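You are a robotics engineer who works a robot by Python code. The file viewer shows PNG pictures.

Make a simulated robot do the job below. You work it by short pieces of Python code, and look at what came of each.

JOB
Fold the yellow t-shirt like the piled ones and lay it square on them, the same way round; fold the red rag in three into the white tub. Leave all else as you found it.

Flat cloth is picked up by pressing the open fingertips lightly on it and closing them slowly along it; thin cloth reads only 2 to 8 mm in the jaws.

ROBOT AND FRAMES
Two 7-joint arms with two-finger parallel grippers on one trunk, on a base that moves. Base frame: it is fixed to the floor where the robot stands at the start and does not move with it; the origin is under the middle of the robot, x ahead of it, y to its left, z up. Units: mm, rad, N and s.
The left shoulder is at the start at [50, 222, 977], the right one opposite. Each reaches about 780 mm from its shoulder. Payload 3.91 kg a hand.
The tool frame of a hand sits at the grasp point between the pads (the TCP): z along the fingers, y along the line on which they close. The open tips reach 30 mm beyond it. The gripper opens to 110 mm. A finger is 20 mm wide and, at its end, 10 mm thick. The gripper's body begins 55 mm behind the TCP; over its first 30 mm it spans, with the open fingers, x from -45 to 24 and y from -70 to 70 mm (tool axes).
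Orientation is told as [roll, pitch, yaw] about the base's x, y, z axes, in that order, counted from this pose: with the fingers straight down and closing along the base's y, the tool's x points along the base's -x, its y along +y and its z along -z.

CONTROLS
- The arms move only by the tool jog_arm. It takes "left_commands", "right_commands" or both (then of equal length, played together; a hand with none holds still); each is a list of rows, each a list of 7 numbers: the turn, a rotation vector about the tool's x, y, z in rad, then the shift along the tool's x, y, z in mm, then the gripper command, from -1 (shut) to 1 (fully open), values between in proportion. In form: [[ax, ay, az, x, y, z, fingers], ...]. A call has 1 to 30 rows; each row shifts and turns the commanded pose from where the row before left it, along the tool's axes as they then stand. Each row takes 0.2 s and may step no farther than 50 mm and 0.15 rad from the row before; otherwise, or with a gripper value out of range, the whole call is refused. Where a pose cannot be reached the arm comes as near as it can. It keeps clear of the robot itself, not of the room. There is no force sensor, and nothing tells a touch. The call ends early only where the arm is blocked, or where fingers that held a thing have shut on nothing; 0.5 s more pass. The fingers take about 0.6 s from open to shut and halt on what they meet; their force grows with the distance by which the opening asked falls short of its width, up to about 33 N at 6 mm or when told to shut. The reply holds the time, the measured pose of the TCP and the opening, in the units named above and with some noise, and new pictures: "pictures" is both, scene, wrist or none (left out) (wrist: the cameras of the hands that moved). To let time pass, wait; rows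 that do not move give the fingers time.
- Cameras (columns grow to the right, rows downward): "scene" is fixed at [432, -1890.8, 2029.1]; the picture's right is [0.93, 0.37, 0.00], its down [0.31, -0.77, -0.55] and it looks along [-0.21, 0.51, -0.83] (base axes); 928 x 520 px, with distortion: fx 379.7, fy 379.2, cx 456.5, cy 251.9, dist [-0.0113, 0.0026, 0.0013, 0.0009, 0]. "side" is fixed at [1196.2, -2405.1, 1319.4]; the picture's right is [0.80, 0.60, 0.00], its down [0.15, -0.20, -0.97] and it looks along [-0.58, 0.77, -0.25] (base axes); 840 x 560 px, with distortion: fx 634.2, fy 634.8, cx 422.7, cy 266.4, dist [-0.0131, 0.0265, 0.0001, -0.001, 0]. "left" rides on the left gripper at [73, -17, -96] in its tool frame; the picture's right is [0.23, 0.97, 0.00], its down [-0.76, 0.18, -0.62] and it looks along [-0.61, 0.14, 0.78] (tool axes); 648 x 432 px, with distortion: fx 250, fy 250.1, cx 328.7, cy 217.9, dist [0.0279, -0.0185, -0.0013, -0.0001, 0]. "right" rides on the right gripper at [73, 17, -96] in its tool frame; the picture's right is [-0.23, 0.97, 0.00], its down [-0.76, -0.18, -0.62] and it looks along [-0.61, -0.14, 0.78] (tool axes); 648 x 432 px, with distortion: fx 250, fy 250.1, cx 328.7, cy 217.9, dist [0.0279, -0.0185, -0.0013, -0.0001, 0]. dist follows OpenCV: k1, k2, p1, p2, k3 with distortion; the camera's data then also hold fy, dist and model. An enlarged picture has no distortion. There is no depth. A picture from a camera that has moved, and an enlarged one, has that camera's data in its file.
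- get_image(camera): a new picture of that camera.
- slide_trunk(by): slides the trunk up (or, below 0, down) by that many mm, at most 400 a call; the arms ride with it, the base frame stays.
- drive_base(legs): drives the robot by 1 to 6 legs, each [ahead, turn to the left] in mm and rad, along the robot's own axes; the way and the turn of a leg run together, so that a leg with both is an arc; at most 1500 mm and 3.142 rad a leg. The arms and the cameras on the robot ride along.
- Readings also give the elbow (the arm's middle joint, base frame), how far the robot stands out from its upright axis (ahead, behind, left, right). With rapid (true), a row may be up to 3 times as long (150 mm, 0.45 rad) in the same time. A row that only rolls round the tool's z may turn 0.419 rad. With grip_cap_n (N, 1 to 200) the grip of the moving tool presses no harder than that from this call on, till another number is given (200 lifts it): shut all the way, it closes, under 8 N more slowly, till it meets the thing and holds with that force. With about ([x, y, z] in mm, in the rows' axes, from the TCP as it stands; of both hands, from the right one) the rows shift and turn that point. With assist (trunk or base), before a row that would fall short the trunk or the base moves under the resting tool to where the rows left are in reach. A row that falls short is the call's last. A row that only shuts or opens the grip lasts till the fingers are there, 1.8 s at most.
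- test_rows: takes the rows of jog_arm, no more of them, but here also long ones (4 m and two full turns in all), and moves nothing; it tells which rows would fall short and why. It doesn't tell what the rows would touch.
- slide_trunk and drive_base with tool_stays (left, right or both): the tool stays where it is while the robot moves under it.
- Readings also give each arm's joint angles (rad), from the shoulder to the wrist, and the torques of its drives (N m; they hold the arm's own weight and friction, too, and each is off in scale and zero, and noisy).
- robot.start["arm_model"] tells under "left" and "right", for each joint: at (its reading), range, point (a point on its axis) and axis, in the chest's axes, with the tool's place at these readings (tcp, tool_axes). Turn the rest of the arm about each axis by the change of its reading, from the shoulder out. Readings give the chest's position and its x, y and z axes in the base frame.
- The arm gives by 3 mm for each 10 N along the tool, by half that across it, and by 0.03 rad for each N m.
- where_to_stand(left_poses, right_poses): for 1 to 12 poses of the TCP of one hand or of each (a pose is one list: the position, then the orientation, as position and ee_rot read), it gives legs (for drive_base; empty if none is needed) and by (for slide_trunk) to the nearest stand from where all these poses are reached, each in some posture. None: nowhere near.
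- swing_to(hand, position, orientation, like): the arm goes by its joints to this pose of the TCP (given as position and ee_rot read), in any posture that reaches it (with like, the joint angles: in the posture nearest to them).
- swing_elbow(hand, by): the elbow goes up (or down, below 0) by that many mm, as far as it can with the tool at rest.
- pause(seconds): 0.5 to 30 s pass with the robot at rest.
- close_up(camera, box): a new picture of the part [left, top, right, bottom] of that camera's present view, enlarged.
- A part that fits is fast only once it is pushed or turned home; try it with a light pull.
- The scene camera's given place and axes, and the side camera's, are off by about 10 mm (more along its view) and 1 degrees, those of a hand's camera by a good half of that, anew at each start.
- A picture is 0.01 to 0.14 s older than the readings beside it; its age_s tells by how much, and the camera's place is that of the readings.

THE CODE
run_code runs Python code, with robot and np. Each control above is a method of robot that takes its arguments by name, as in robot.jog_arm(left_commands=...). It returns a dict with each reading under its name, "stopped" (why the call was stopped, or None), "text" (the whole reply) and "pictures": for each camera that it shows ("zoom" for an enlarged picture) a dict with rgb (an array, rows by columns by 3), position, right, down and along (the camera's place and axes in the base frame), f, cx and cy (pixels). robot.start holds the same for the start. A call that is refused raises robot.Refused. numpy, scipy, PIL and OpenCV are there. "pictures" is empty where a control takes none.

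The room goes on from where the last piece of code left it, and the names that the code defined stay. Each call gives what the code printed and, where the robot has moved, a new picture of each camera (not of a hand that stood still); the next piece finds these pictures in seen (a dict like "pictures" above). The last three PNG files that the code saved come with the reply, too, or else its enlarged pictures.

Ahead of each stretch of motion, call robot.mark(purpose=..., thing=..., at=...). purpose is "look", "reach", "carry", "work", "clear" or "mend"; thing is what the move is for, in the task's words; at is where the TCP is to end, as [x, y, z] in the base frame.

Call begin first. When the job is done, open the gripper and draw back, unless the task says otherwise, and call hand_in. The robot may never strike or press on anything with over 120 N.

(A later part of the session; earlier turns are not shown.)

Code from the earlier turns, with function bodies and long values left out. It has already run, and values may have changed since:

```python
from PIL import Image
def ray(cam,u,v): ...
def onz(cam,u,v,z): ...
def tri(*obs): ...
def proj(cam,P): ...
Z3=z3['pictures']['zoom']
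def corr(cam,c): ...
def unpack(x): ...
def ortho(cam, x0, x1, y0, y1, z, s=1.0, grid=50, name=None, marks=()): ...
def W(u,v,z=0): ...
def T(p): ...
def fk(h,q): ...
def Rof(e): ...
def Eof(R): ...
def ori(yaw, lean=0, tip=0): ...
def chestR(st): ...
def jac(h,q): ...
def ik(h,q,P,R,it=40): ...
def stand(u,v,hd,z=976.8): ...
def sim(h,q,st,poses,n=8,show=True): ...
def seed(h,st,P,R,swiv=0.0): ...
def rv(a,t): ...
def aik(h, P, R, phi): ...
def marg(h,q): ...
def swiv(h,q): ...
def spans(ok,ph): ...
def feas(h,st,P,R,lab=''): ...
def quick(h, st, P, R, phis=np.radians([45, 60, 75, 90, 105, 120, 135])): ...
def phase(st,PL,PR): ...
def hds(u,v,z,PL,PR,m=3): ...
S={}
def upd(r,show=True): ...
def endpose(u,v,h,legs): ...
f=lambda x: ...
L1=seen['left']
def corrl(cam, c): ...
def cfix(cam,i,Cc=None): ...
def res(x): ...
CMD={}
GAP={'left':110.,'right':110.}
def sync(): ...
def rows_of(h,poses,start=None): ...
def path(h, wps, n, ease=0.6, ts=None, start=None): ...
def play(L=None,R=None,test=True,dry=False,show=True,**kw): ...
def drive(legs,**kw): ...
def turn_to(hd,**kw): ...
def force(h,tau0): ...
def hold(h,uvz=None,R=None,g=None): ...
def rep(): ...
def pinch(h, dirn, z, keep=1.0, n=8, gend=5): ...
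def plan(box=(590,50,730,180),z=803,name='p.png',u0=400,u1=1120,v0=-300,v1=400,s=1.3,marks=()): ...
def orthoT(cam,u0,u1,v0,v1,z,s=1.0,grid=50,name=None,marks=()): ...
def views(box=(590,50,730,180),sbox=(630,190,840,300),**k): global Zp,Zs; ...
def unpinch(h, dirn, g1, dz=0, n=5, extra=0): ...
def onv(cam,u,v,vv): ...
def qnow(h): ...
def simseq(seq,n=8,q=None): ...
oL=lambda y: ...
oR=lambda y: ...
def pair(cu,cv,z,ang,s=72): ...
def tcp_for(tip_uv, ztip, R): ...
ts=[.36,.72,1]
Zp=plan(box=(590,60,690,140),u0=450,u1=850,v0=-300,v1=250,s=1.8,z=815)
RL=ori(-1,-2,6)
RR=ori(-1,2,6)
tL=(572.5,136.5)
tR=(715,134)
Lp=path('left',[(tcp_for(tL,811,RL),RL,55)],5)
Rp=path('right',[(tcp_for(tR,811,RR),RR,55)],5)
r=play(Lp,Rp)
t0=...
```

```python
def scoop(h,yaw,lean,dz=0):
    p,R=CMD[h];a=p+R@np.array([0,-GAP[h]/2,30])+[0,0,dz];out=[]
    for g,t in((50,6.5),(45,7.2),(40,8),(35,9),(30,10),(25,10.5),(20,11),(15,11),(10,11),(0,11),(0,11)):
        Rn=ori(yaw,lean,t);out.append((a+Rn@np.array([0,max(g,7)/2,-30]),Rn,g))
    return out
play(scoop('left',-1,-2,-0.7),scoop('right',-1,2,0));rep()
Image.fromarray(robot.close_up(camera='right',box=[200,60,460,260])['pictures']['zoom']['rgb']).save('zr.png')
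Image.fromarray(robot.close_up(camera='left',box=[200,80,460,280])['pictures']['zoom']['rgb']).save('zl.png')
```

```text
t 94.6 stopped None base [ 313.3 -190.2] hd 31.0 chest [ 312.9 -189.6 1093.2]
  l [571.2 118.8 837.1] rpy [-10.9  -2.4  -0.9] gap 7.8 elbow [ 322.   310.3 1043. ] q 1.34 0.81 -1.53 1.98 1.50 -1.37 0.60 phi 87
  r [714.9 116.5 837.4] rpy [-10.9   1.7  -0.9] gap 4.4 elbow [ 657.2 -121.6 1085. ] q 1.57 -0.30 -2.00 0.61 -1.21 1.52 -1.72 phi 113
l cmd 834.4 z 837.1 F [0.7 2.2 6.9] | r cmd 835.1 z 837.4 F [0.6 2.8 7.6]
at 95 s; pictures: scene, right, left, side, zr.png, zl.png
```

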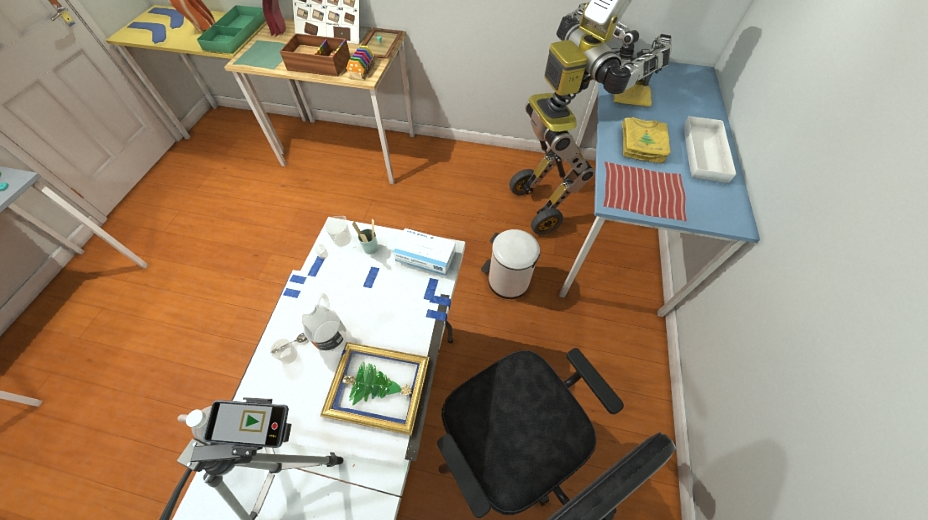

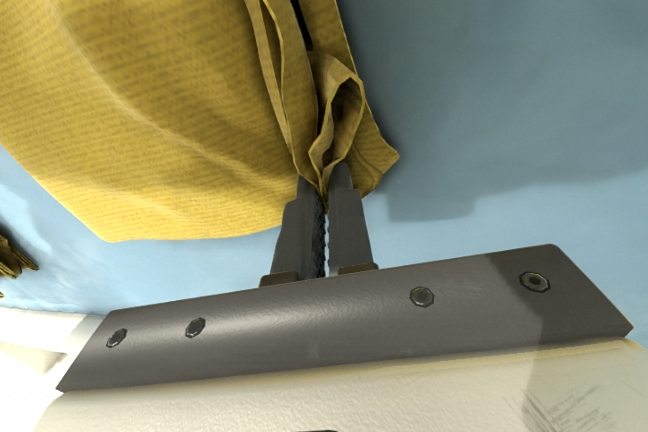

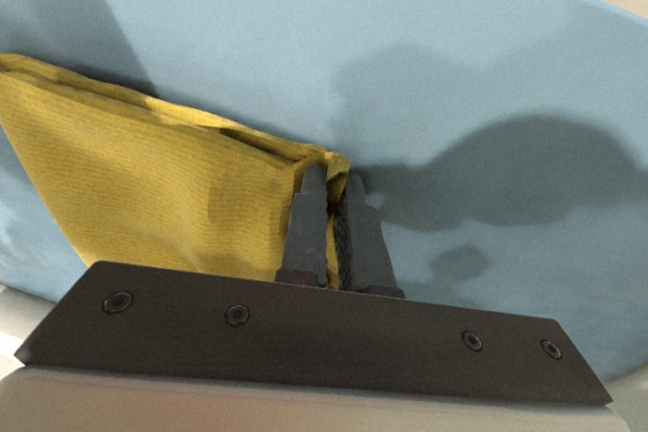

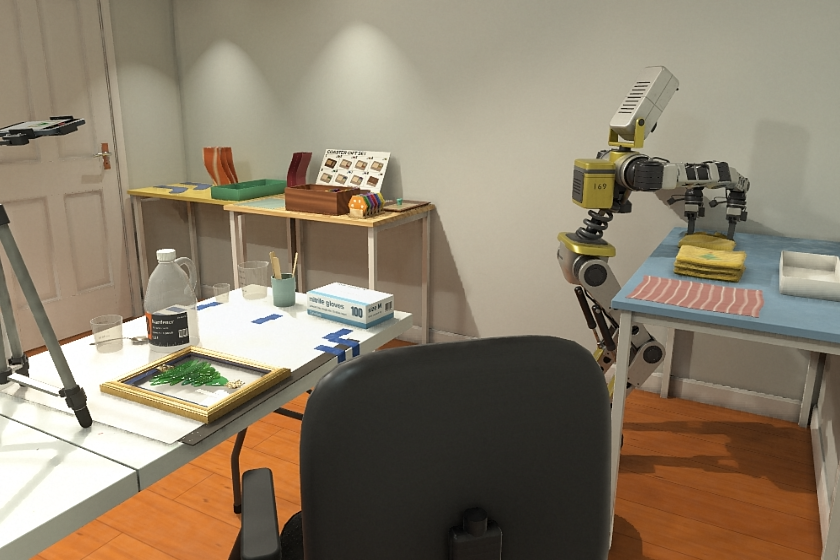

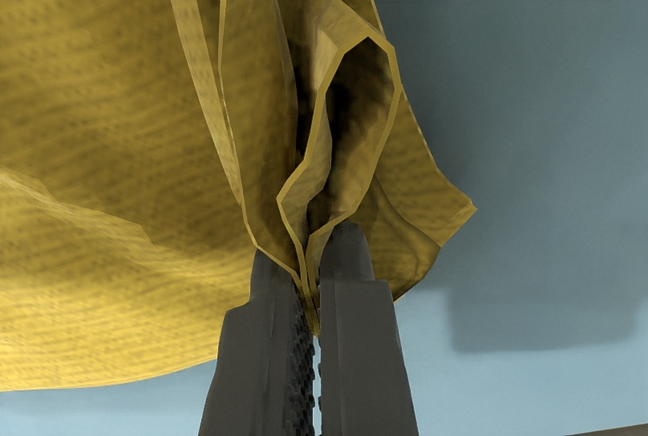

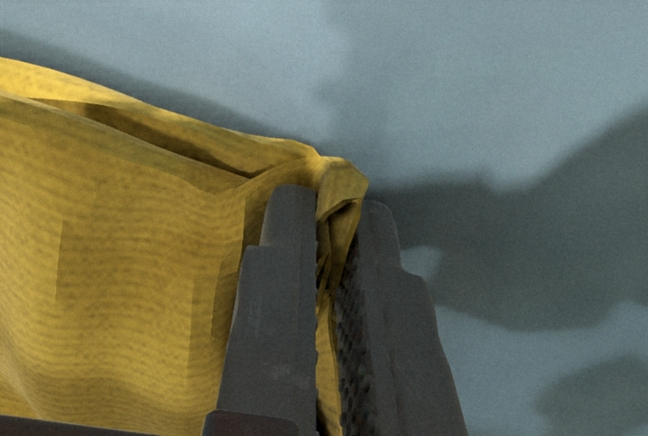

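```python
robot.mark(purpose='mend',thing='yellow t-shirt',at=W(722,102,836).tolist())
def by_inner(uv,z,R,g):
    return tuple(np.array([*uv,z])+T(R@np.array([0,g/2,-30])))
GAP['right']=5
R1_=ori(-1,0,7);R2_=ori(-1,-1,8.2)
Rp=path('right',[(by_inner((715,107),815,R1_,28),R1_,28),(by_inner((719,101),829,R1_,50),R1_,50),(by_inner((722,95),826,R2_,60),R2_,60),(by_inner((722,95),812,R2_,60),R2_,60)],12,ts=[.25,.5,.72,1],ease=0.2)
r=play(None,Rp)
if r:
    t0['right']=np.array(S['right_joint torques']);rep()
    play(None,[hold('right',by_inner((722,95),807,R2_,60))]*2,show=False,test=False);rep()
    Rm=Rof(S['right_ee_rot']);print('outer tip edge',T(np.array(S['right_position'])+Rm@[0,30,30]),'inner',T(np.array(S['right_position'])+Rm@[0,-30,30]))
Image.fromarray(robot.close_up(camera='right',box=[200,60,460,260])['pictures']['zoom']['rgb']).save('zr.png')
```

```text
t 97.3 stopped None base [ 313.4 -190.2] hd 31.0 chest [ 313.2 -189.5 1093.2]
  l [571.3 118.7 837. ] rpy [-11.   -2.3  -0.9] gap 7.8 elbow [ 322.   310.3 1043. ] q 1.34 0.81 -1.53 1.99 1.51 -1.37 0.60 phi 87
  r [721.5 128.7 837. ] rpy [-8.3 -1.1 -0.8] gap 58.5 elbow [ 651.7 -117.8 1085. ] q 1.57 -0.32 -2.00 0.59 -1.25 1.48 -1.72 phi 114
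l cmd 834.4 z 837.0 F [-0.1  2.1  7.7] | r cmd 837.4 z 837.0 F [0. 0. 0.]
l cmd 834.4 z 837.2 F [0.6 1.8 6.5] | r cmd 832.4 z 835.5 F [-0.5  0.5  9.9]
outer tip edge [722.3 154.1 801.6] inner [721.4  94.7 810. ]
at 98 s; pictures: scene, right, side, zr.png
```

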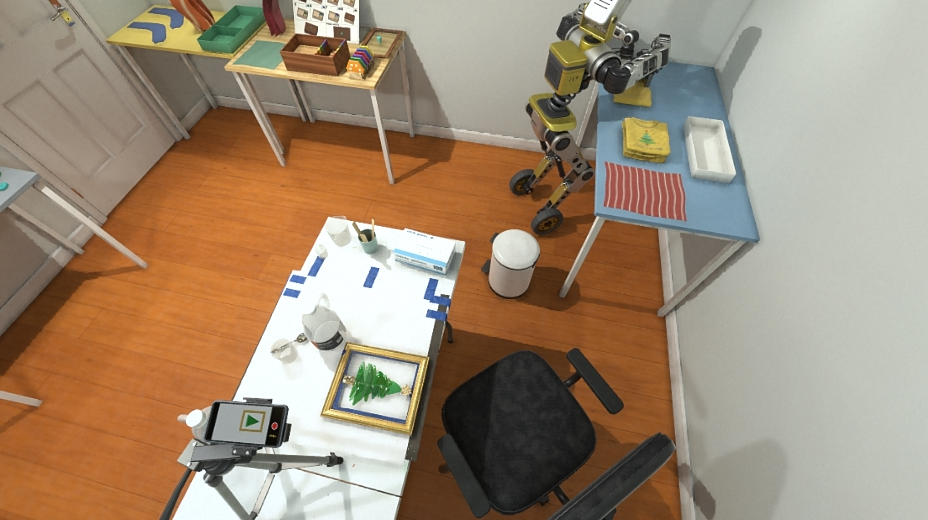

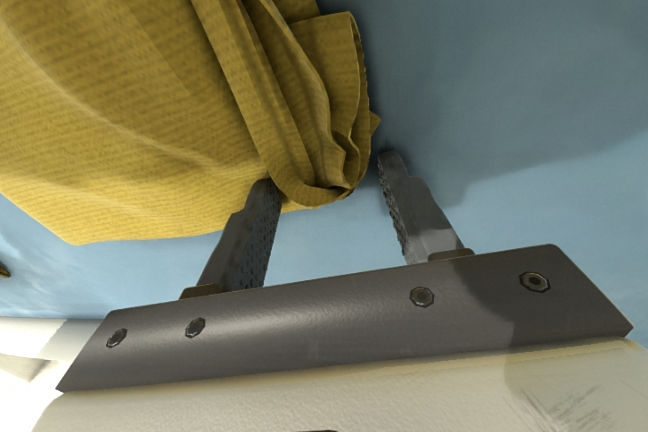

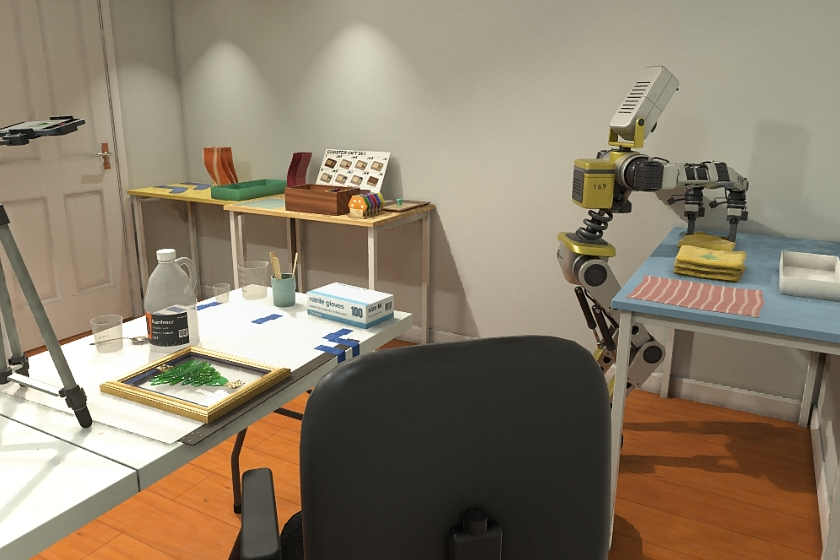

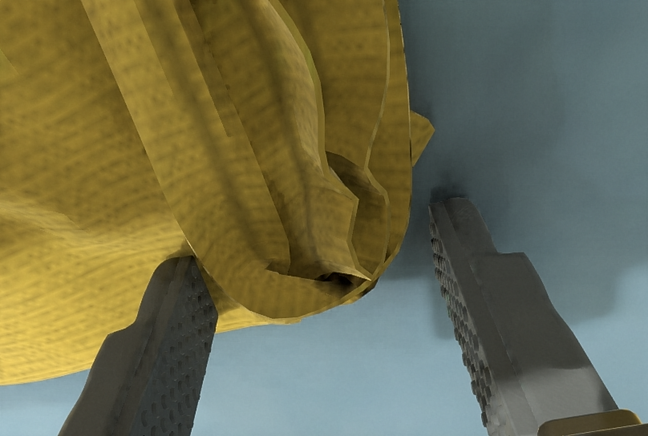

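```python
Rp=[]
for g,t,z in((55,8.8,807.4),(50,9.7,807.4),(45,10.8,807.4),(40,12,807.3),(35,12.7,806.8),(30,13,806.2),(25,13.5,806),(20,14,806),(15,14,806),(10,13,806),(0,12,806),(0,12,806)):
    Rn=ori(-1,-1,t);Rp.append((W(*by_inner((722,95),z,Rn,max(g,7))),Rn,g))
play(None,Rp);rep()
Image.fromarray(robot.close_up(camera='right',box=[200,60,460,260])['pictures']['zoom']['rgb']).save('zr.png')
Image.fromarray(robot.close_up(camera='side',box=[665,205,755,265])['pictures']['zoom']['rgb']).save('zs.png')
```

```text
t 100.4 stopped None base [ 313.3 -190.2] hd 31.0 chest [ 312.8 -189.8 1093.2]
  l [571.1 118.5 837.2] rpy [-11.   -2.4  -0.9] gap 7.8 elbow [ 322.   310.3 1043. ] q 1.34 0.81 -1.53 1.98 1.51 -1.37 0.60 phi 87
  r [720.1 105.9 837.5] rpy [-11.9  -1.   -0.9] gap 8.5 elbow [ 666.  -130.1 1092. ] q 1.59 -0.26 -2.01 0.72 -1.25 1.51 -1.67 phi 115
l cmd 834.4 z 837.2 F [0.6 1.3 6. ] | r cmd 834.6 z 837.5 F [-0.6  3.4  9. ]
at 101 s; pictures: scene, right, side, zr.png, zs.png
```

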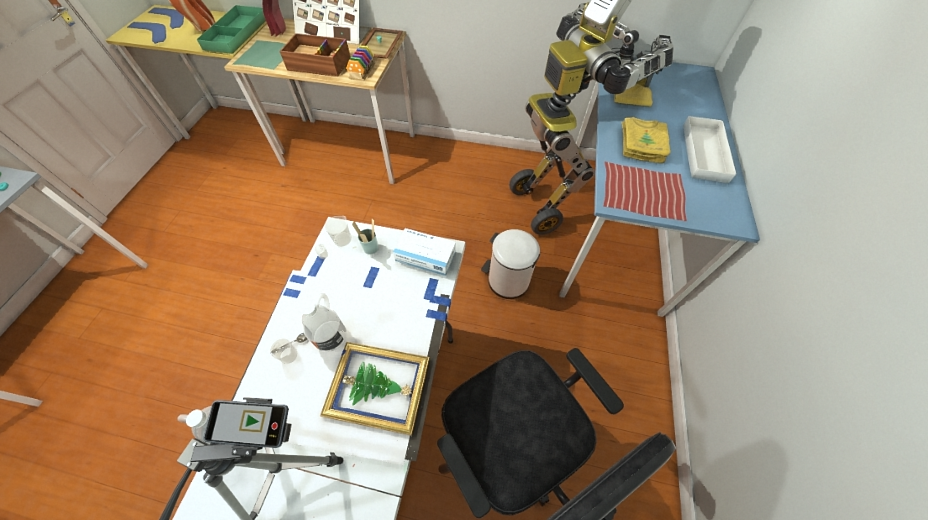

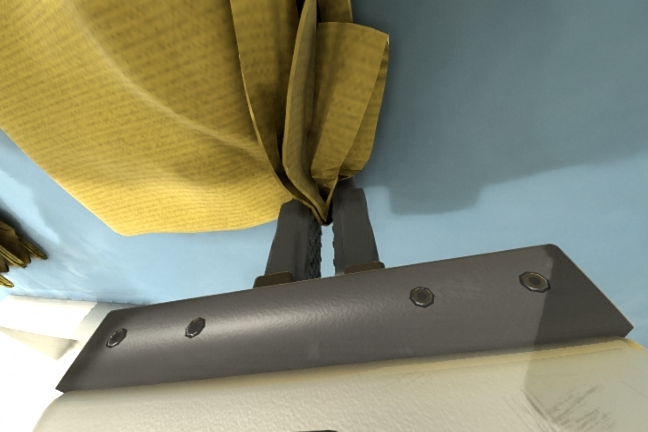

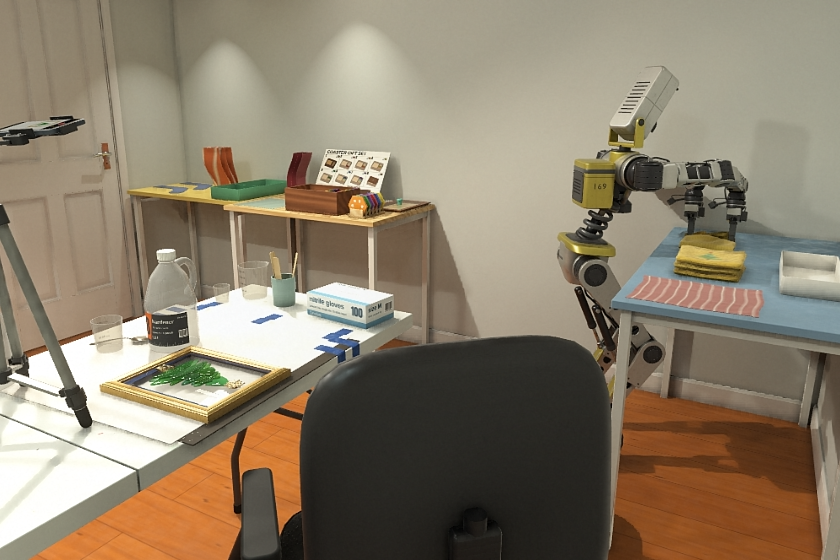

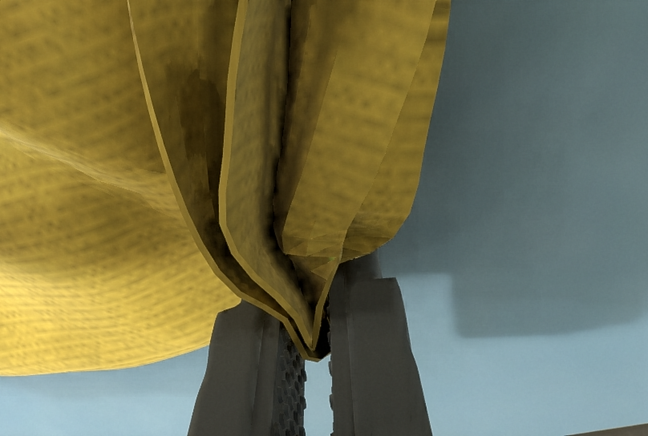

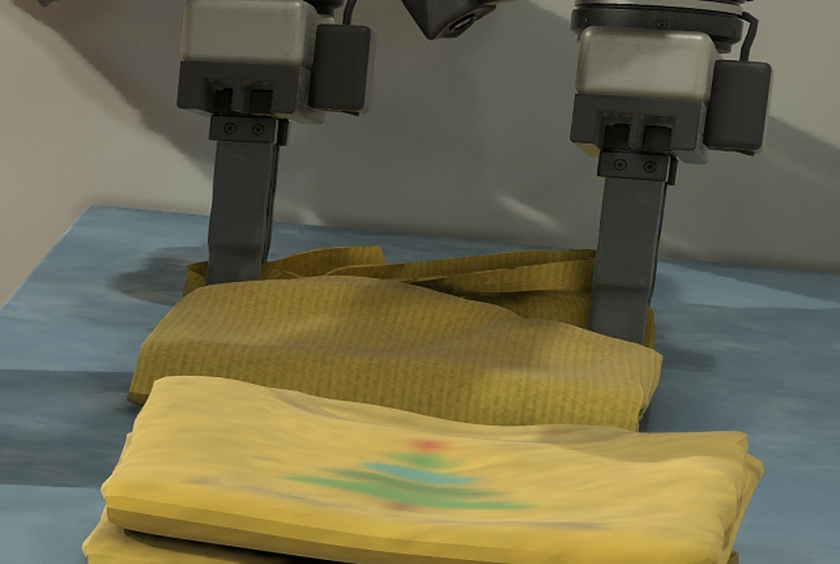

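```python
def PP(cu,cv,z,ang,t,drop):
    # pair of hands: (cu,cv,z) is the packet's middle line at the left tips' level; drop: direction to the fold (table frame)
    d=np.array([np.cos(np.radians(ang)),np.sin(np.radians(ang)),0]);c=np.array([cu,cv,z],float)
    RL=ori(ang,-2,t);RR=ori(ang,0,t)
    a=c-70.5*d;b=c+79.5*d+14*np.array(drop,float)
    return tuple(a-30*T(RL[:,2])),RL,tuple(b-30*T(RR[:,2])),RR
dn=(0,0,-1)
zc=S['chest position'][2]
seq=[(None,*PP(642,40,900,-1,8,(0,-.6,-.8))),(None,*PP(642,-65,1015,-1,0,dn)),((313,-189,31,zc+90),*PP(642,-65,1105,-1,0,dn)),
(None,*PP(650,-75,1105,-30,0,dn))]
for hd in(-12,-20):
    a=np.radians(hd-31);cc=np.array([313,-189])+np.array([[np.cos(a),-np.sin(a)],[np.sin(a),np.cos(a)]])@np.array([337,114])
    print('=====',hd,cc)
    simseq(seq+[(hd,*PP(*cc,1105,-30+hd-31,0,dn)),(None,*PP(680,-420,1105,-130,-15,dn)),(None,*PP(681,-487,1085,-180,-32,dn)),(None,*PP(681,-400,975,-180,-36,(0,-.3,-.95))),(None,*PP(681,-297,875,-180,-40,(0,-1,0)))])
```

```text
===== -12 [ 637.2 -335.5]
hd 31 l [570.5  45.4 929.7] err 0 margin 0.42 j4 q 1.53 0.62 -1.44 2.10 1.65 -1.55 0.92 elbow [ 379.  291. 1085.] maxv 308 phi 85
hd 31 r [721.6  34.4 918.5] err 0 margin 0.21 j2 q 1.85 0.12 -1.93 1.33 -1.20 1.47 -1.47 elbow [ 726. -221. 1168.] maxv -143 phi 114
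hd 31 l [ 570.5  -63.8 1045. ] err 0 margin 0.26 j6 q 1.84 0.18 -1.31 1.94 1.90 -1.74 1.27 elbow [ 468.  202. 1176.] maxv 284 phi 92
hd 31 r [ 721.5  -66.4 1031. ] err 0 margin 0.48 j6 q 2.11 0.55 -1.82 1.76 -1.12 1.53 -1.43 elbow [ 738. -355. 1224.] maxv -238 phi 109
hd 31 l [ 570.5  -63.8 1135. ] err 0 margin 0.26 j6 q 1.84 0.18 -1.31 1.94 1.90 -1.74 1.27 elbow [ 468.  203. 1266.] maxv 203 phi 92
hd 31 r [ 721.5  -66.4 1121. ] err 0 margin 0.48 j6 q 2.11 0.55 -1.82 1.77 -1.12 1.53 -1.43 elbow [ 738. -354. 1314.] maxv -354 phi 109
hd 31 l [ 588.   -39.2 1135. ] err 0 margin 0.20 j6 q 1.76 0.22 -1.27 1.89 1.85 -1.80 0.67 elbow [ 464.  215. 1246.] maxv 215 phi 87
hd 31 r [ 718.8 -114.8 1121. ] err 0 margin 0.48 j6 q 2.20 0.70 -1.90 1.92 -1.09 1.51 -0.95 elbow [ 730. -403. 1320.] maxv -361 phi 109
hd -12 l [ 616.3 -267.  1135. ] err 0 margin 0.20 j6 q 1.76 0.22 -1.27 1.89 1.85 -1.80 0.67 elbow [ 699.    4. 1245.] maxv 201 phi 87
hd -12 r [ 660.5 -411.5 1121. ] err 0 margin 0.49 j4 q 2.20 0.70 -1.90 1.92 -1.09 1.51 -0.95 elbow [ 472. -630. 1320.] maxv -440 phi 109
hd -12 l [ 720.  -360.2 1134. ] err 0 margin 0.20 j6 q 1.73 0.05 -1.32 1.47 1.52 -1.67 -0.63 elbow [ 694.  -47. 1237.] maxv -4 phi 85
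hd -12 r [ 623.  -475.9 1120. ] err 0 margin 0.29 j4 q 2.44 0.91 -2.08 2.22 -1.31 1.48 0.09 elbow [ 400. -665. 1326.] maxv -637 phi 110
hd -12 l [ 752.4 -471.1 1110.4] err 0 margin 0.25 j2 q 1.58 -0.15 -1.23 1.02 1.54 -1.32 -1.77 elbow [ 680. -104. 1192.] maxv -51 phi 73
hd -12 r [ 601.5 -471.1 1096.4] err 0 margin 0.26 j4 q 2.44 0.55 -2.21 2.21 -1.26 1.61 1.13 elbow [ 461. -593. 1375.] maxv -593 phi 129
hd -12 l [ 752.3 -382.4  999.3] err 0 margin 0.31 j2 q 1.30 0.24 -1.31 1.51 1.42 -1.12 -1.72 elbow [ 697.    8. 1110.] maxv 8 phi 72
hd -12 r [ 601.5 -386.6  986. ] err 0 margin 0.30 j4 q 2.12 0.12 -2.23 2.12 -1.34 1.46 1.51 elbow [ 565. -490. 1329.] maxv -490 phi 134
hd -12 l [ 752.3 -277.7  898. ] err 0 margin 0.68 j2 q 1.04 0.58 -1.34 1.71 1.39 -0.90 -1.94 elbow [ 660.  116. 1057.] maxv 116 phi 74
hd -12 r [ 601.5 -291.7  898. ] err 0 margin 0.11 j2 q 1.84 -0.29 -2.26 1.77 -1.33 1.48 1.65 elbow [ 605. -376. 1245.] maxv -376 phi 132
===== -20 [ 613.7 -379.2]
hd 31 l [570.5  45.4 929.7] err 0 margin 0.42 j4 q 1.53 0.62 -1.44 2.10 1.65 -1.55 0.92 elbow [ 379.  291. 1085.] maxv 308 phi 85
hd 31 r [721.6  34.4 918.5] err 0 margin 0.21 j2 q 1.85 0.12 -1.93 1.33 -1.20 1.47 -1.47 elbow [ 726. -221. 1168.] maxv -143 phi 114
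hd 31 l [ 570.5  -63.8 1045. ] err 0 margin 0.26 j6 q 1.84 0.18 -1.31 1.94 1.90 -1.74 1.27 elbow [ 468.  202. 1176.] maxv 284 phi 92
hd 31 r [ 721.5  -66.4 1031. ] err 0 margin 0.48 j6 q 2.11 0.55 -1.82 1.76 -1.12 1.53 -1.43 elbow [ 738. -355. 1224.] maxv -238 phi 109
hd 31 l [ 570.5  -63.8 1135. ] err 0 margin 0.26 j6 q 1.84 0.18 -1.31 1.94 1.90 -1.74 1.27 elbow [ 468.  203. 1266.] maxv 203 phi 92
hd 31 r [ 721.5  -66.4 1121. ] err 0 margin 0.48 j6 q 2.11 0.55 -1.82 1.77 -1.12 1.53 -1.43 elbow [ 738. -354. 1314.] maxv -354 phi 109
hd 31 l [ 588.   -39.2 1135. ] err 0 margin 0.20 j6 q 1.76 0.22 -1.27 1.89 1.85 -1.80 0.67 elbow [ 464.  215. 1246.] maxv 215 phi 87
hd 31 r [ 718.8 -114.8 1121. ] err 0 margin 0.48 j6 q 2.20 0.70 -1.90 1.92 -1.09 1.51 -0.95 elbow [ 730. -403. 1320.] maxv -361 phi 109
hd -20 l [ 602.5 -308.5 1135. ] err 0 margin 0.20 j6 q 1.76 0.22 -1.27 1.89 1.85 -1.80 0.67 elbow [ 722.  -52. 1245.] maxv 198 phi 87
hd -20 r [ 626.1 -457.7 1121. ] err 0 margin 0.46 j4 q 2.20 0.70 -1.90 1.92 -1.09 1.51 -0.95 elbow [ 409. -648. 1320.] maxv -446 phi 109
hd -20 l [ 720.  -360.2 1134. ] err 0 margin 0.19 j6 q 1.72 0.23 -1.30 1.62 1.52 -1.70 -0.53 elbow [ 725.  -51. 1232.] maxv -51 phi 84
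hd -20 r [ 623.  -475.9 1120. ] err 0 margin 0.41 j4 q 2.37 0.72 -2.04 2.10 -1.28 1.39 0.02 elbow [ 382. -645. 1345.] maxv -645 phi 116
hd -20 l [ 752.4 -471.1 1110.4] err 0 margin 0.36 j6 q 1.56 0.07 -1.24 1.23 1.52 -1.33 -1.64 elbow [ 717.  -98. 1186.] maxv -54 phi 74
hd -20 r [ 601.5 -471.1 1096.4] err 0 margin 0.38 j3 q 2.41 0.37 -2.19 2.09 -1.24 1.53 1.03 elbow [ 437. -569. 1387.] maxv -569 phi 134
hd -20 l [ 752.3 -382.4  999.3] err 0 margin 0.52 j2 q 1.28 0.44 -1.30 1.67 1.38 -1.11 -1.62 elbow [ 725.   13. 1110.] maxv 13 phi 73
hd -20 r [ 601.5 -386.6  986. ] err 0 margin 0.35 j3 q 2.15 -0.04 -2.21 2.00 -1.31 1.41 1.40 elbow [ 533. -476. 1335.] maxv -476 phi 138
hd -20 l [ 752.3 -277.7  898. ] err 0 margin 0.66 j4 q 1.01 0.79 -1.33 1.85 1.35 -0.84 -1.84 elbow [ 683.  122. 1068.] maxv 122 phi 78
hd -20 r [ 601.5 -291.7  898. ] err 0 margin 0.05 j2 q 1.74 -0.35 -2.17 1.66 -1.44 1.60 1.56 elbow [ 580. -398. 1219.] maxv -395 phi 124
at 101 s; pictures: none, as the robot has not moved
```

```python
def pairgo(specs,n,ts=None,ease=0.6,g=None,**kw):
    X=[PP(*s) for s in specs]
    if ts is None:
        Ps=np.array([T(CMD['left'][0])]+[x[0] for x in X]);d=np.cumsum(np.linalg.norm(np.diff(Ps,axis=0),axis=1));ts=d/d[-1]
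    return play(path('left',[(x[0],x[1],g) for x in X],n,ease,ts),path('right',[(x[2],x[3],g) for x in X],n,ease,ts),**kw)
robot.mark(purpose='carry',thing='yellow t-shirt',at=W(752,-278,898).tolist())
pairgo([(642.5,103,840,-1,10,(0,-.97,-.2)),(642.5,50,915,-1,7,(0,-.7,-.7)),(642,-25,985,-1,3,(0,-.3,-.95)),(642,-65,1018,-1,0,dn)],20)
Image.fromarray(robot.close_up(camera='scene',box=[590,40,700,140])['pictures']['zoom']['rgb']).save('z.png')
Image.fromarray(robot.close_up(camera='side',box=[640,165,790,275])['pictures']['zoom']['rgb']).save('zs.png')
```

```text
t 105.1 stopped None base [ 313.3 -190.2] hd 31.0 chest [ 313.4 -189.3 1092.3]
  l [ 569.8  -64.2 1047.1] rpy [ 0.2 -2.1 -1.1] gap 6.7 elbow [ 468.4  201.2 1180. ] q 1.85 0.18 -1.31 1.94 1.91 -1.74 1.27 phi 93
  r [ 720.7  -65.8 1033.1] rpy [-0.2 -0.1 -0.9] gap 7.0 elbow [ 735.5 -353.  1229. ] q 2.13 0.53 -1.84 1.76 -1.10 1.52 -1.44 phi 110
at 105 s; pictures: scene, right, left, side, z.png, zs.png
```

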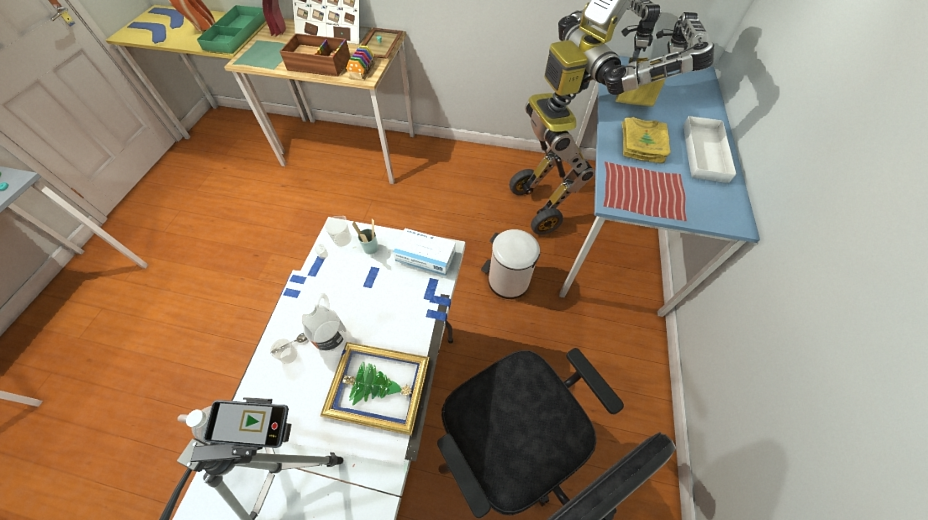

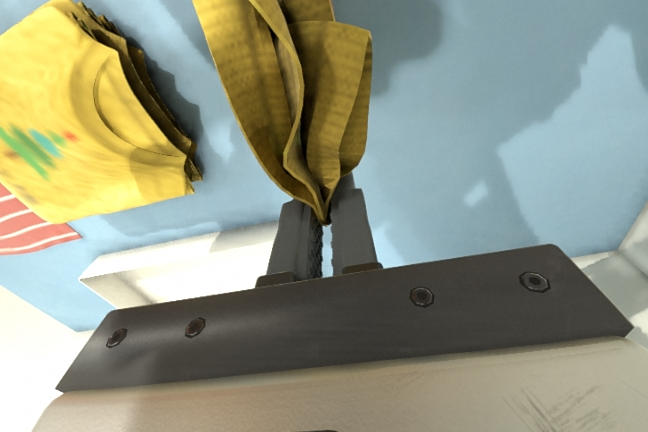

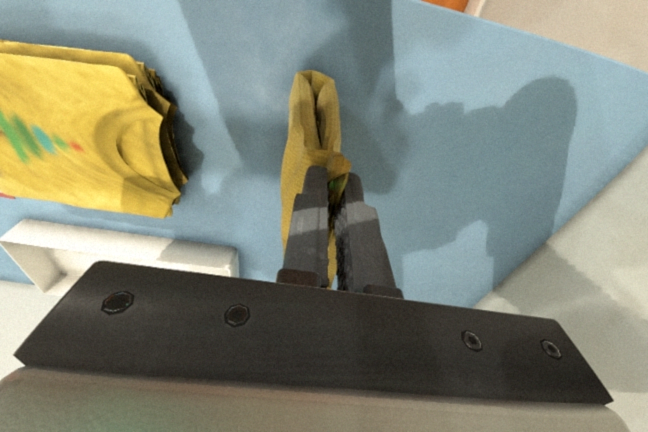

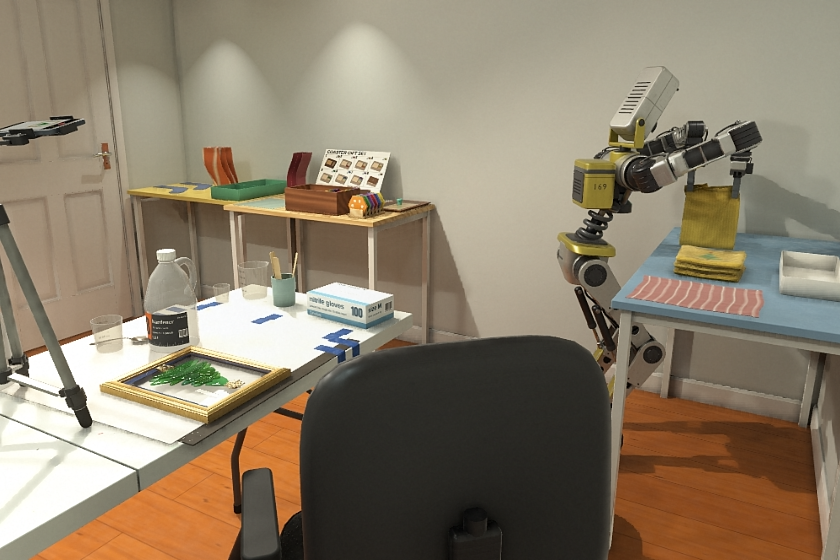

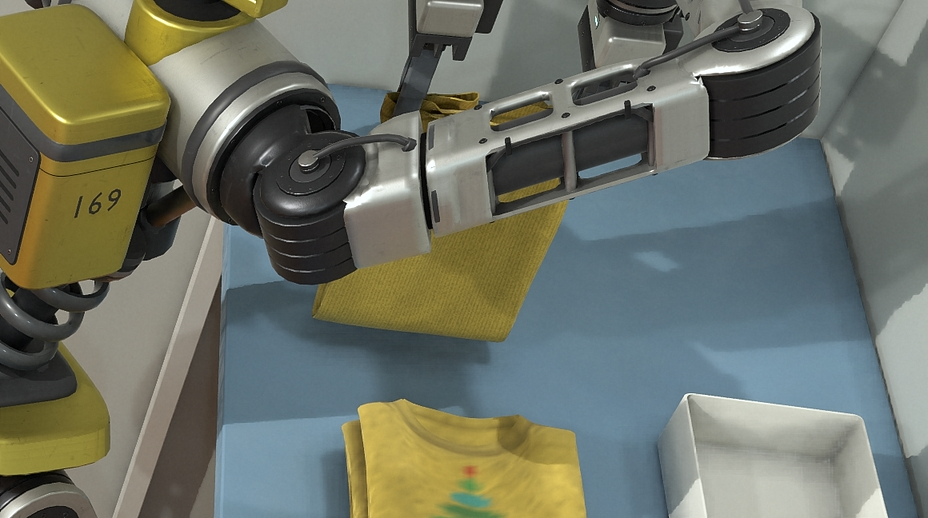

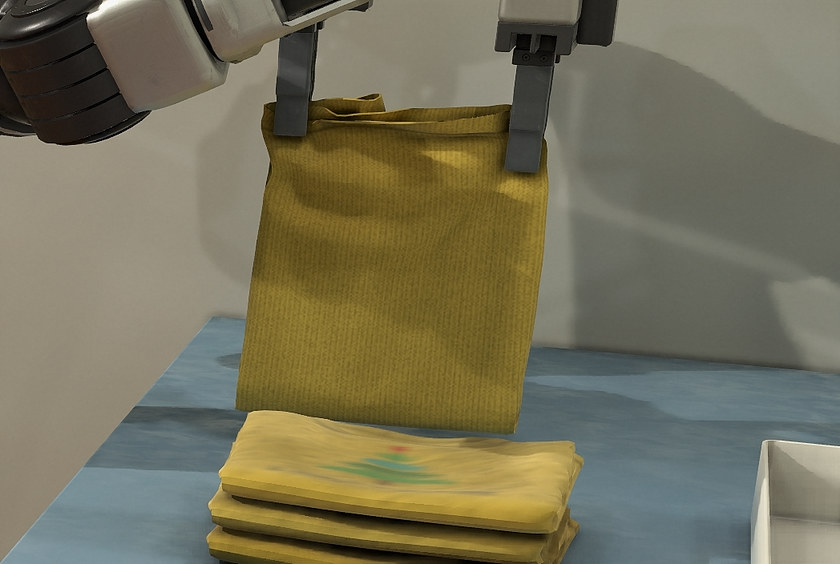

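```python
upd(robot.slide_trunk(by=90));sync()
turn_to(-12)
def tips(h):return T(CMD[h][0]+30*CMD[h][1][:,2])
a,b=tips('left'),tips('right');d=(b-a)[:2];ang0=np.degrees(np.arctan2(d[1],d[0]));c0=a[:2]+d*70.5/150;print(a,b,ang0,c0)
specs=[(c0[0]+(681-c0[0])*min(1,1.6*s),c0[1]+(-483-c0[1])*s,1106-12*s*s,ang0+(-180-ang0)*s,-32*s*s,dn) for s in np.linspace(0,1,9)[1:]]
pairgo(specs,28,ts=np.linspace(0,1,9)[1:],ease=0.5,dry=True)
simseq([(None,*PP(*s)) for s in specs[1::2]])
```

```text
t 107.2 stopped None base [ 313.4 -190.2] hd 31.0 chest [ 313.6 -189.2 1181.5]
  l [ 570.1  -64.1 1136.2] rpy [ 0.  -1.9 -1. ] gap 6.7 elbow [ 466.5  202.5 1271. ] q 1.86 0.18 -1.32 1.94 1.92 -1.73 1.26 phi 94
  r [ 720.7  -66.  1122.3] rpy [-0.3 -0.1 -0.9] gap 7.0 elbow [ 735.5 -353.  1318. ] q 2.13 0.53 -1.84 1.76 -1.10 1.52 -1.44 phi 110
t 109.9 stopped None base [ 312.9 -186.2] hd -12.8 chest [ 313.5 -189.4 1181.6]
  l [ 585.6 -274.  1137. ] rpy [  0.1  -1.9 -44.1] gap 6.7 elbow [ 693.3   -9.8 1272. ] q 1.86 0.18 -1.32 1.94 1.92 -1.73 1.27 phi 94
  r [ 694.7 -379.1 1122.6] rpy [ -0.2  -0.1 -44.5] gap 7.0 elbow [ 508.1 -598.7 1318. ] q 2.13 0.54 -1.84 1.76 -1.10 1.52 -1.44 phi 110
[ 586.4 -274.7 1107. ] [ 694.7 -379.3 1092.6] -43.99408415943074 [ 637.3 -323.8]
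TEST: every row is in reach
hd -13 l [ 638.9 -293.9 1135.2] err 0 margin 0.21 j6 q 1.79 0.17 -1.31 1.77 1.80 -1.80 0.52 elbow [ 700.  -18. 1251.] maxv -11 phi 89
hd -13 r [ 670.3 -441.6 1121.2] err 0 margin 0.49 j6 q 2.23 0.74 -1.94 1.89 -1.12 1.49 -0.96 elbow [ 455. -642. 1317.] maxv -604 phi 109
hd -13 l [ 695.2 -335.5 1132.7] err 0 margin 0.21 j6 q 1.77 0.09 -1.33 1.54 1.63 -1.76 -0.25 elbow [ 697.  -42. 1244.] maxv -21 phi 87
hd -13 r [ 638.6 -475.6 1118.7] err 0 margin 0.43 j4 q 2.36 0.90 -2.05 2.09 -1.21 1.45 -0.35 elbow [ 406. -666. 1317.] maxv -646 phi 108
hd -13 l [ 735.1 -395.5 1127.8] err 0 margin 0.27 j6 q 1.72 0.01 -1.33 1.35 1.51 -1.56 -0.97 elbow [ 694.  -66. 1230.] maxv -45 phi 84
hd -13 r [ 609.9 -480.  1113.8] err 0 margin 0.26 j4 q 2.48 0.85 -2.13 2.25 -1.31 1.49 0.41 elbow [ 399. -654. 1340.] maxv -654 phi 115
hd -13 l [ 752.4 -467.1 1119.4] err 0 margin 0.29 j2 q 1.60 -0.11 -1.24 1.06 1.57 -1.33 -1.75 elbow [ 686.  -99. 1197.] maxv -68 phi 74
hd -13 r [ 601.5 -467.1 1105.4] err 0 margin 0.26 j4 q 2.47 0.52 -2.21 2.18 -1.22 1.61 1.10 elbow [ 454. -586. 1383.] maxv -586 phi 130
at 110 s; pictures: scene, right, left, side
```

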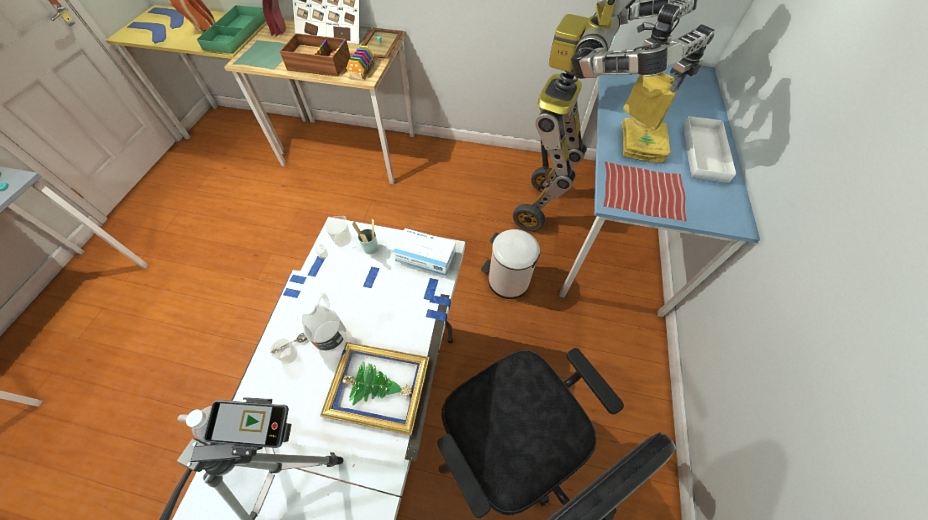

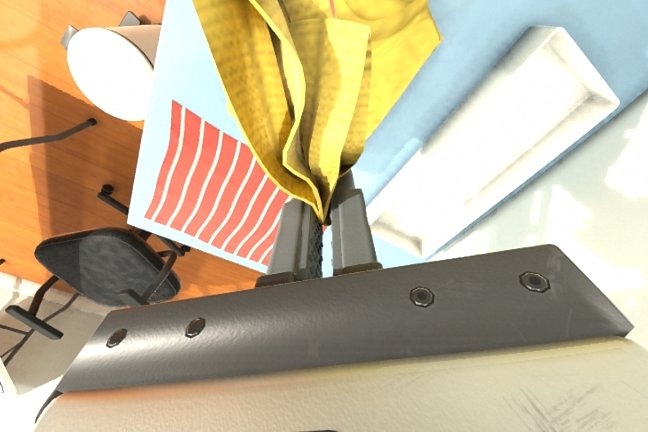

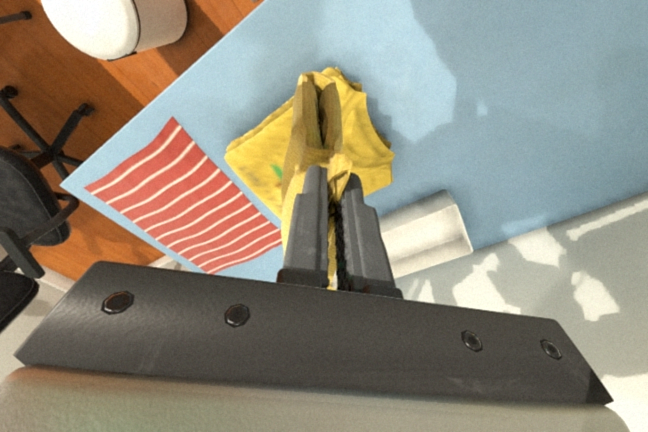

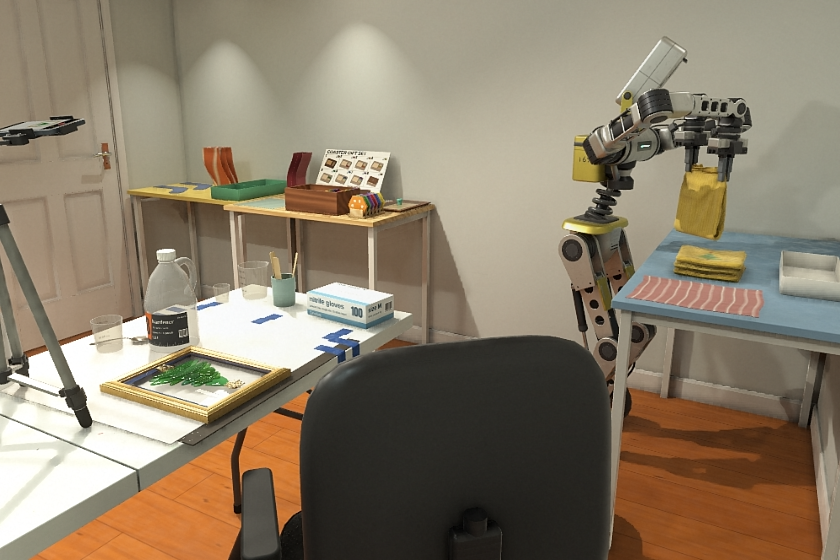

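```python
pairgo(specs,28,ts=np.linspace(0,1,9)[1:],ease=0.5)
Zp=cfix(robot.close_up(camera='scene',box=[600,70,710,170])['pictures']['zoom'],0);Image.fromarray(Zp['rgb']).save('z.png')
Zs=cfix(robot.close_up(camera='side',box=[630,160,800,290])['pictures']['zoom'],1);Image.fromarray(Zs['rgb']).save('zs.png')
```

```text
t 116.9 stopped None base [ 312.9 -186.2] hd -12.8 chest [ 313.5 -189.1 1182.1]
  l [ 751.9 -467.  1118.8] rpy [ 32.2  -2.1 179.9] gap 6.3 elbow [ 684.8  -99.5 1196. ] q 1.59 -0.12 -1.23 1.05 1.56 -1.33 -1.75 phi 74
  r [ 601.5 -466.4 1105.8] rpy [  32.     0.  -179.9] gap 7.0 elbow [ 456.9 -590.  1379. ] q 2.45 0.53 -2.19 2.19 -1.23 1.63 1.11 phi 129
at 117 s; pictures: scene, right, left, side, z.png, zs.png
```

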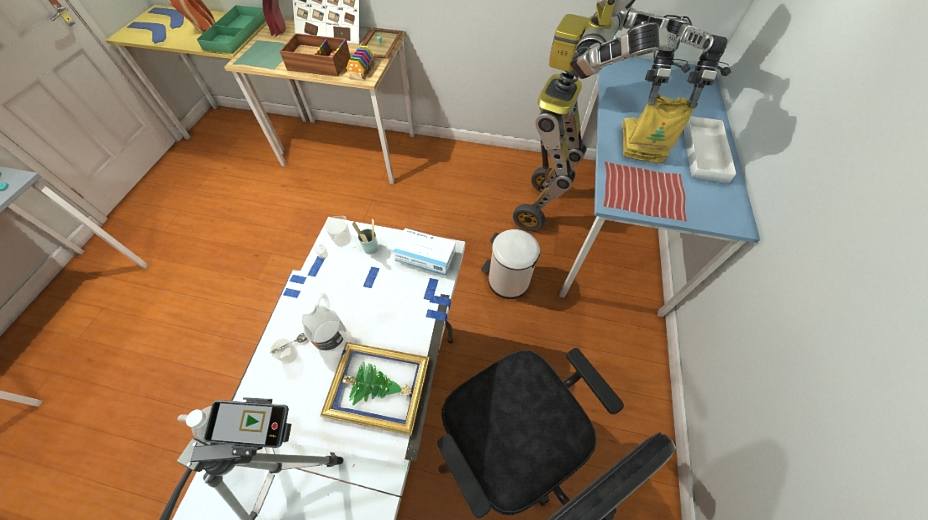

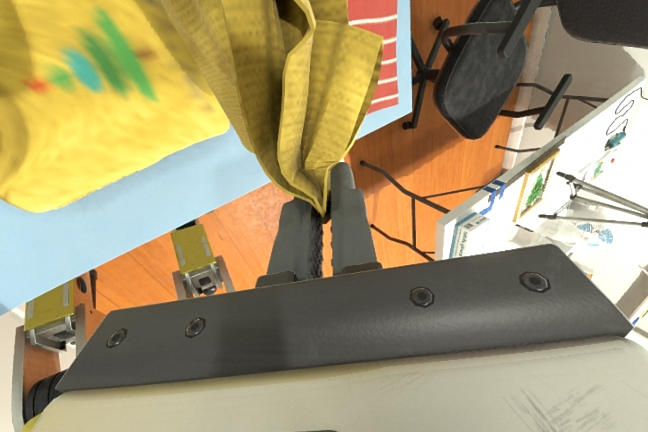

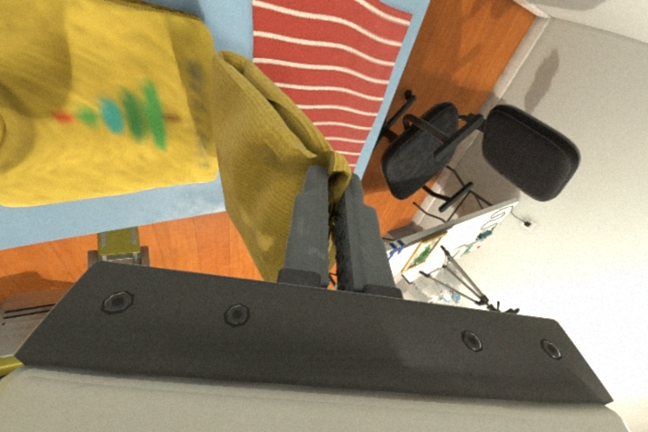

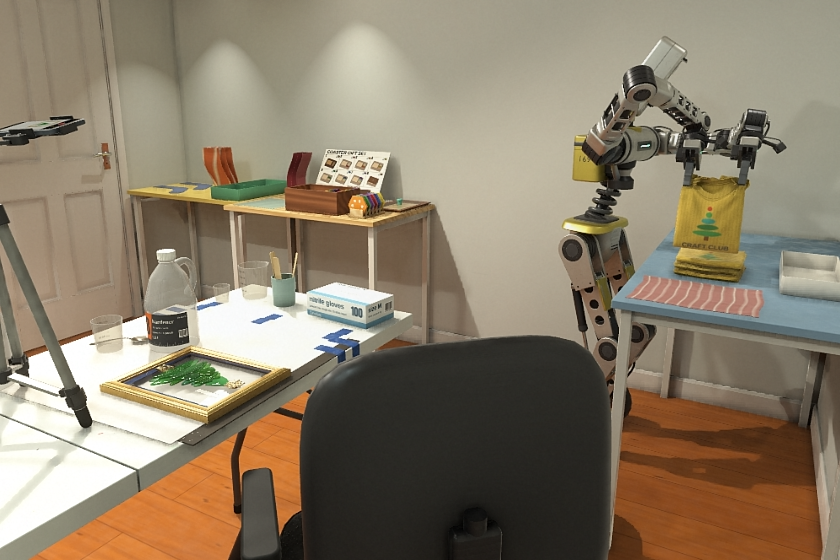

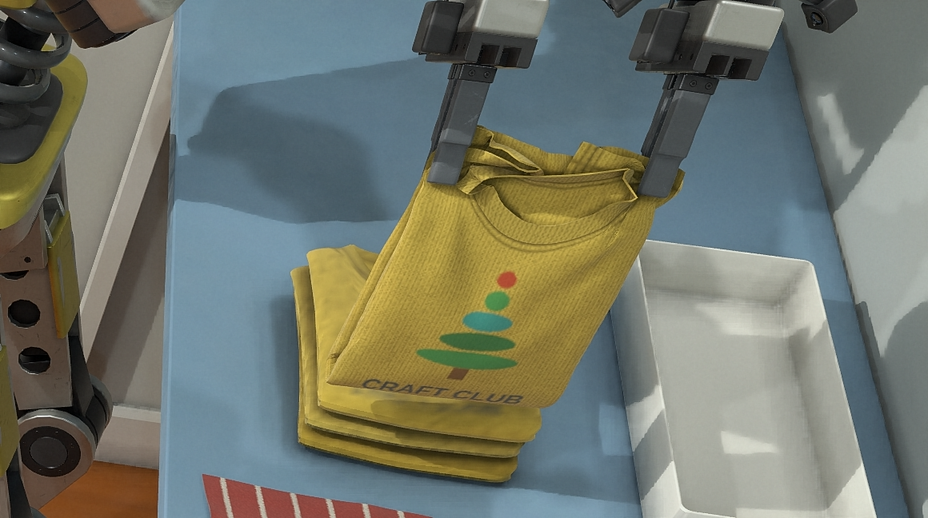

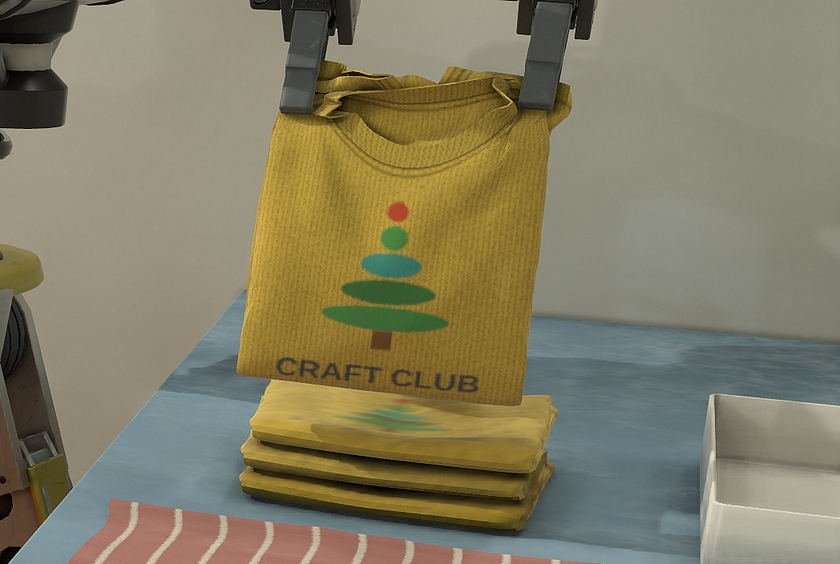

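```python
for nm,a,b in(('fold N',(327,382),(237,374)),('fold F',(555,406),(522,405)),('star',(507,280),(398,212)),('trunk',(457,374),(381,340)),('pile N',(319,403),(250,432)),('pile F',(533,438),(532,470))):
    p,e=tri((Zp,*a),(Zs,*b));print(nm,T(p),e)
orthoT(cfix(Z3,0),540,820,-540,-200,855,2.5,name='p.png')
orthoT(cfix(L1,2),540,820,-540,-200,855,2.5,name='p2.png')
```

```text
fold N [ 582.8 -503.8  897.3] [0.2, 0.2]
fold F [ 767.9 -492.8  895.9] [2.2, 2.2]
star [ 675.1 -510.2 1022.7] [0.2, 0.2]
trunk [ 674.2 -516.4  933.9] [0.8, 0.8]
pile N [ 593.  -473.8  850. ] [0.7, 0.7]
pile F [ 777.  -471.4  844.7] [0.3, 0.3]
at 117 s; pictures: p.png, p2.png
```

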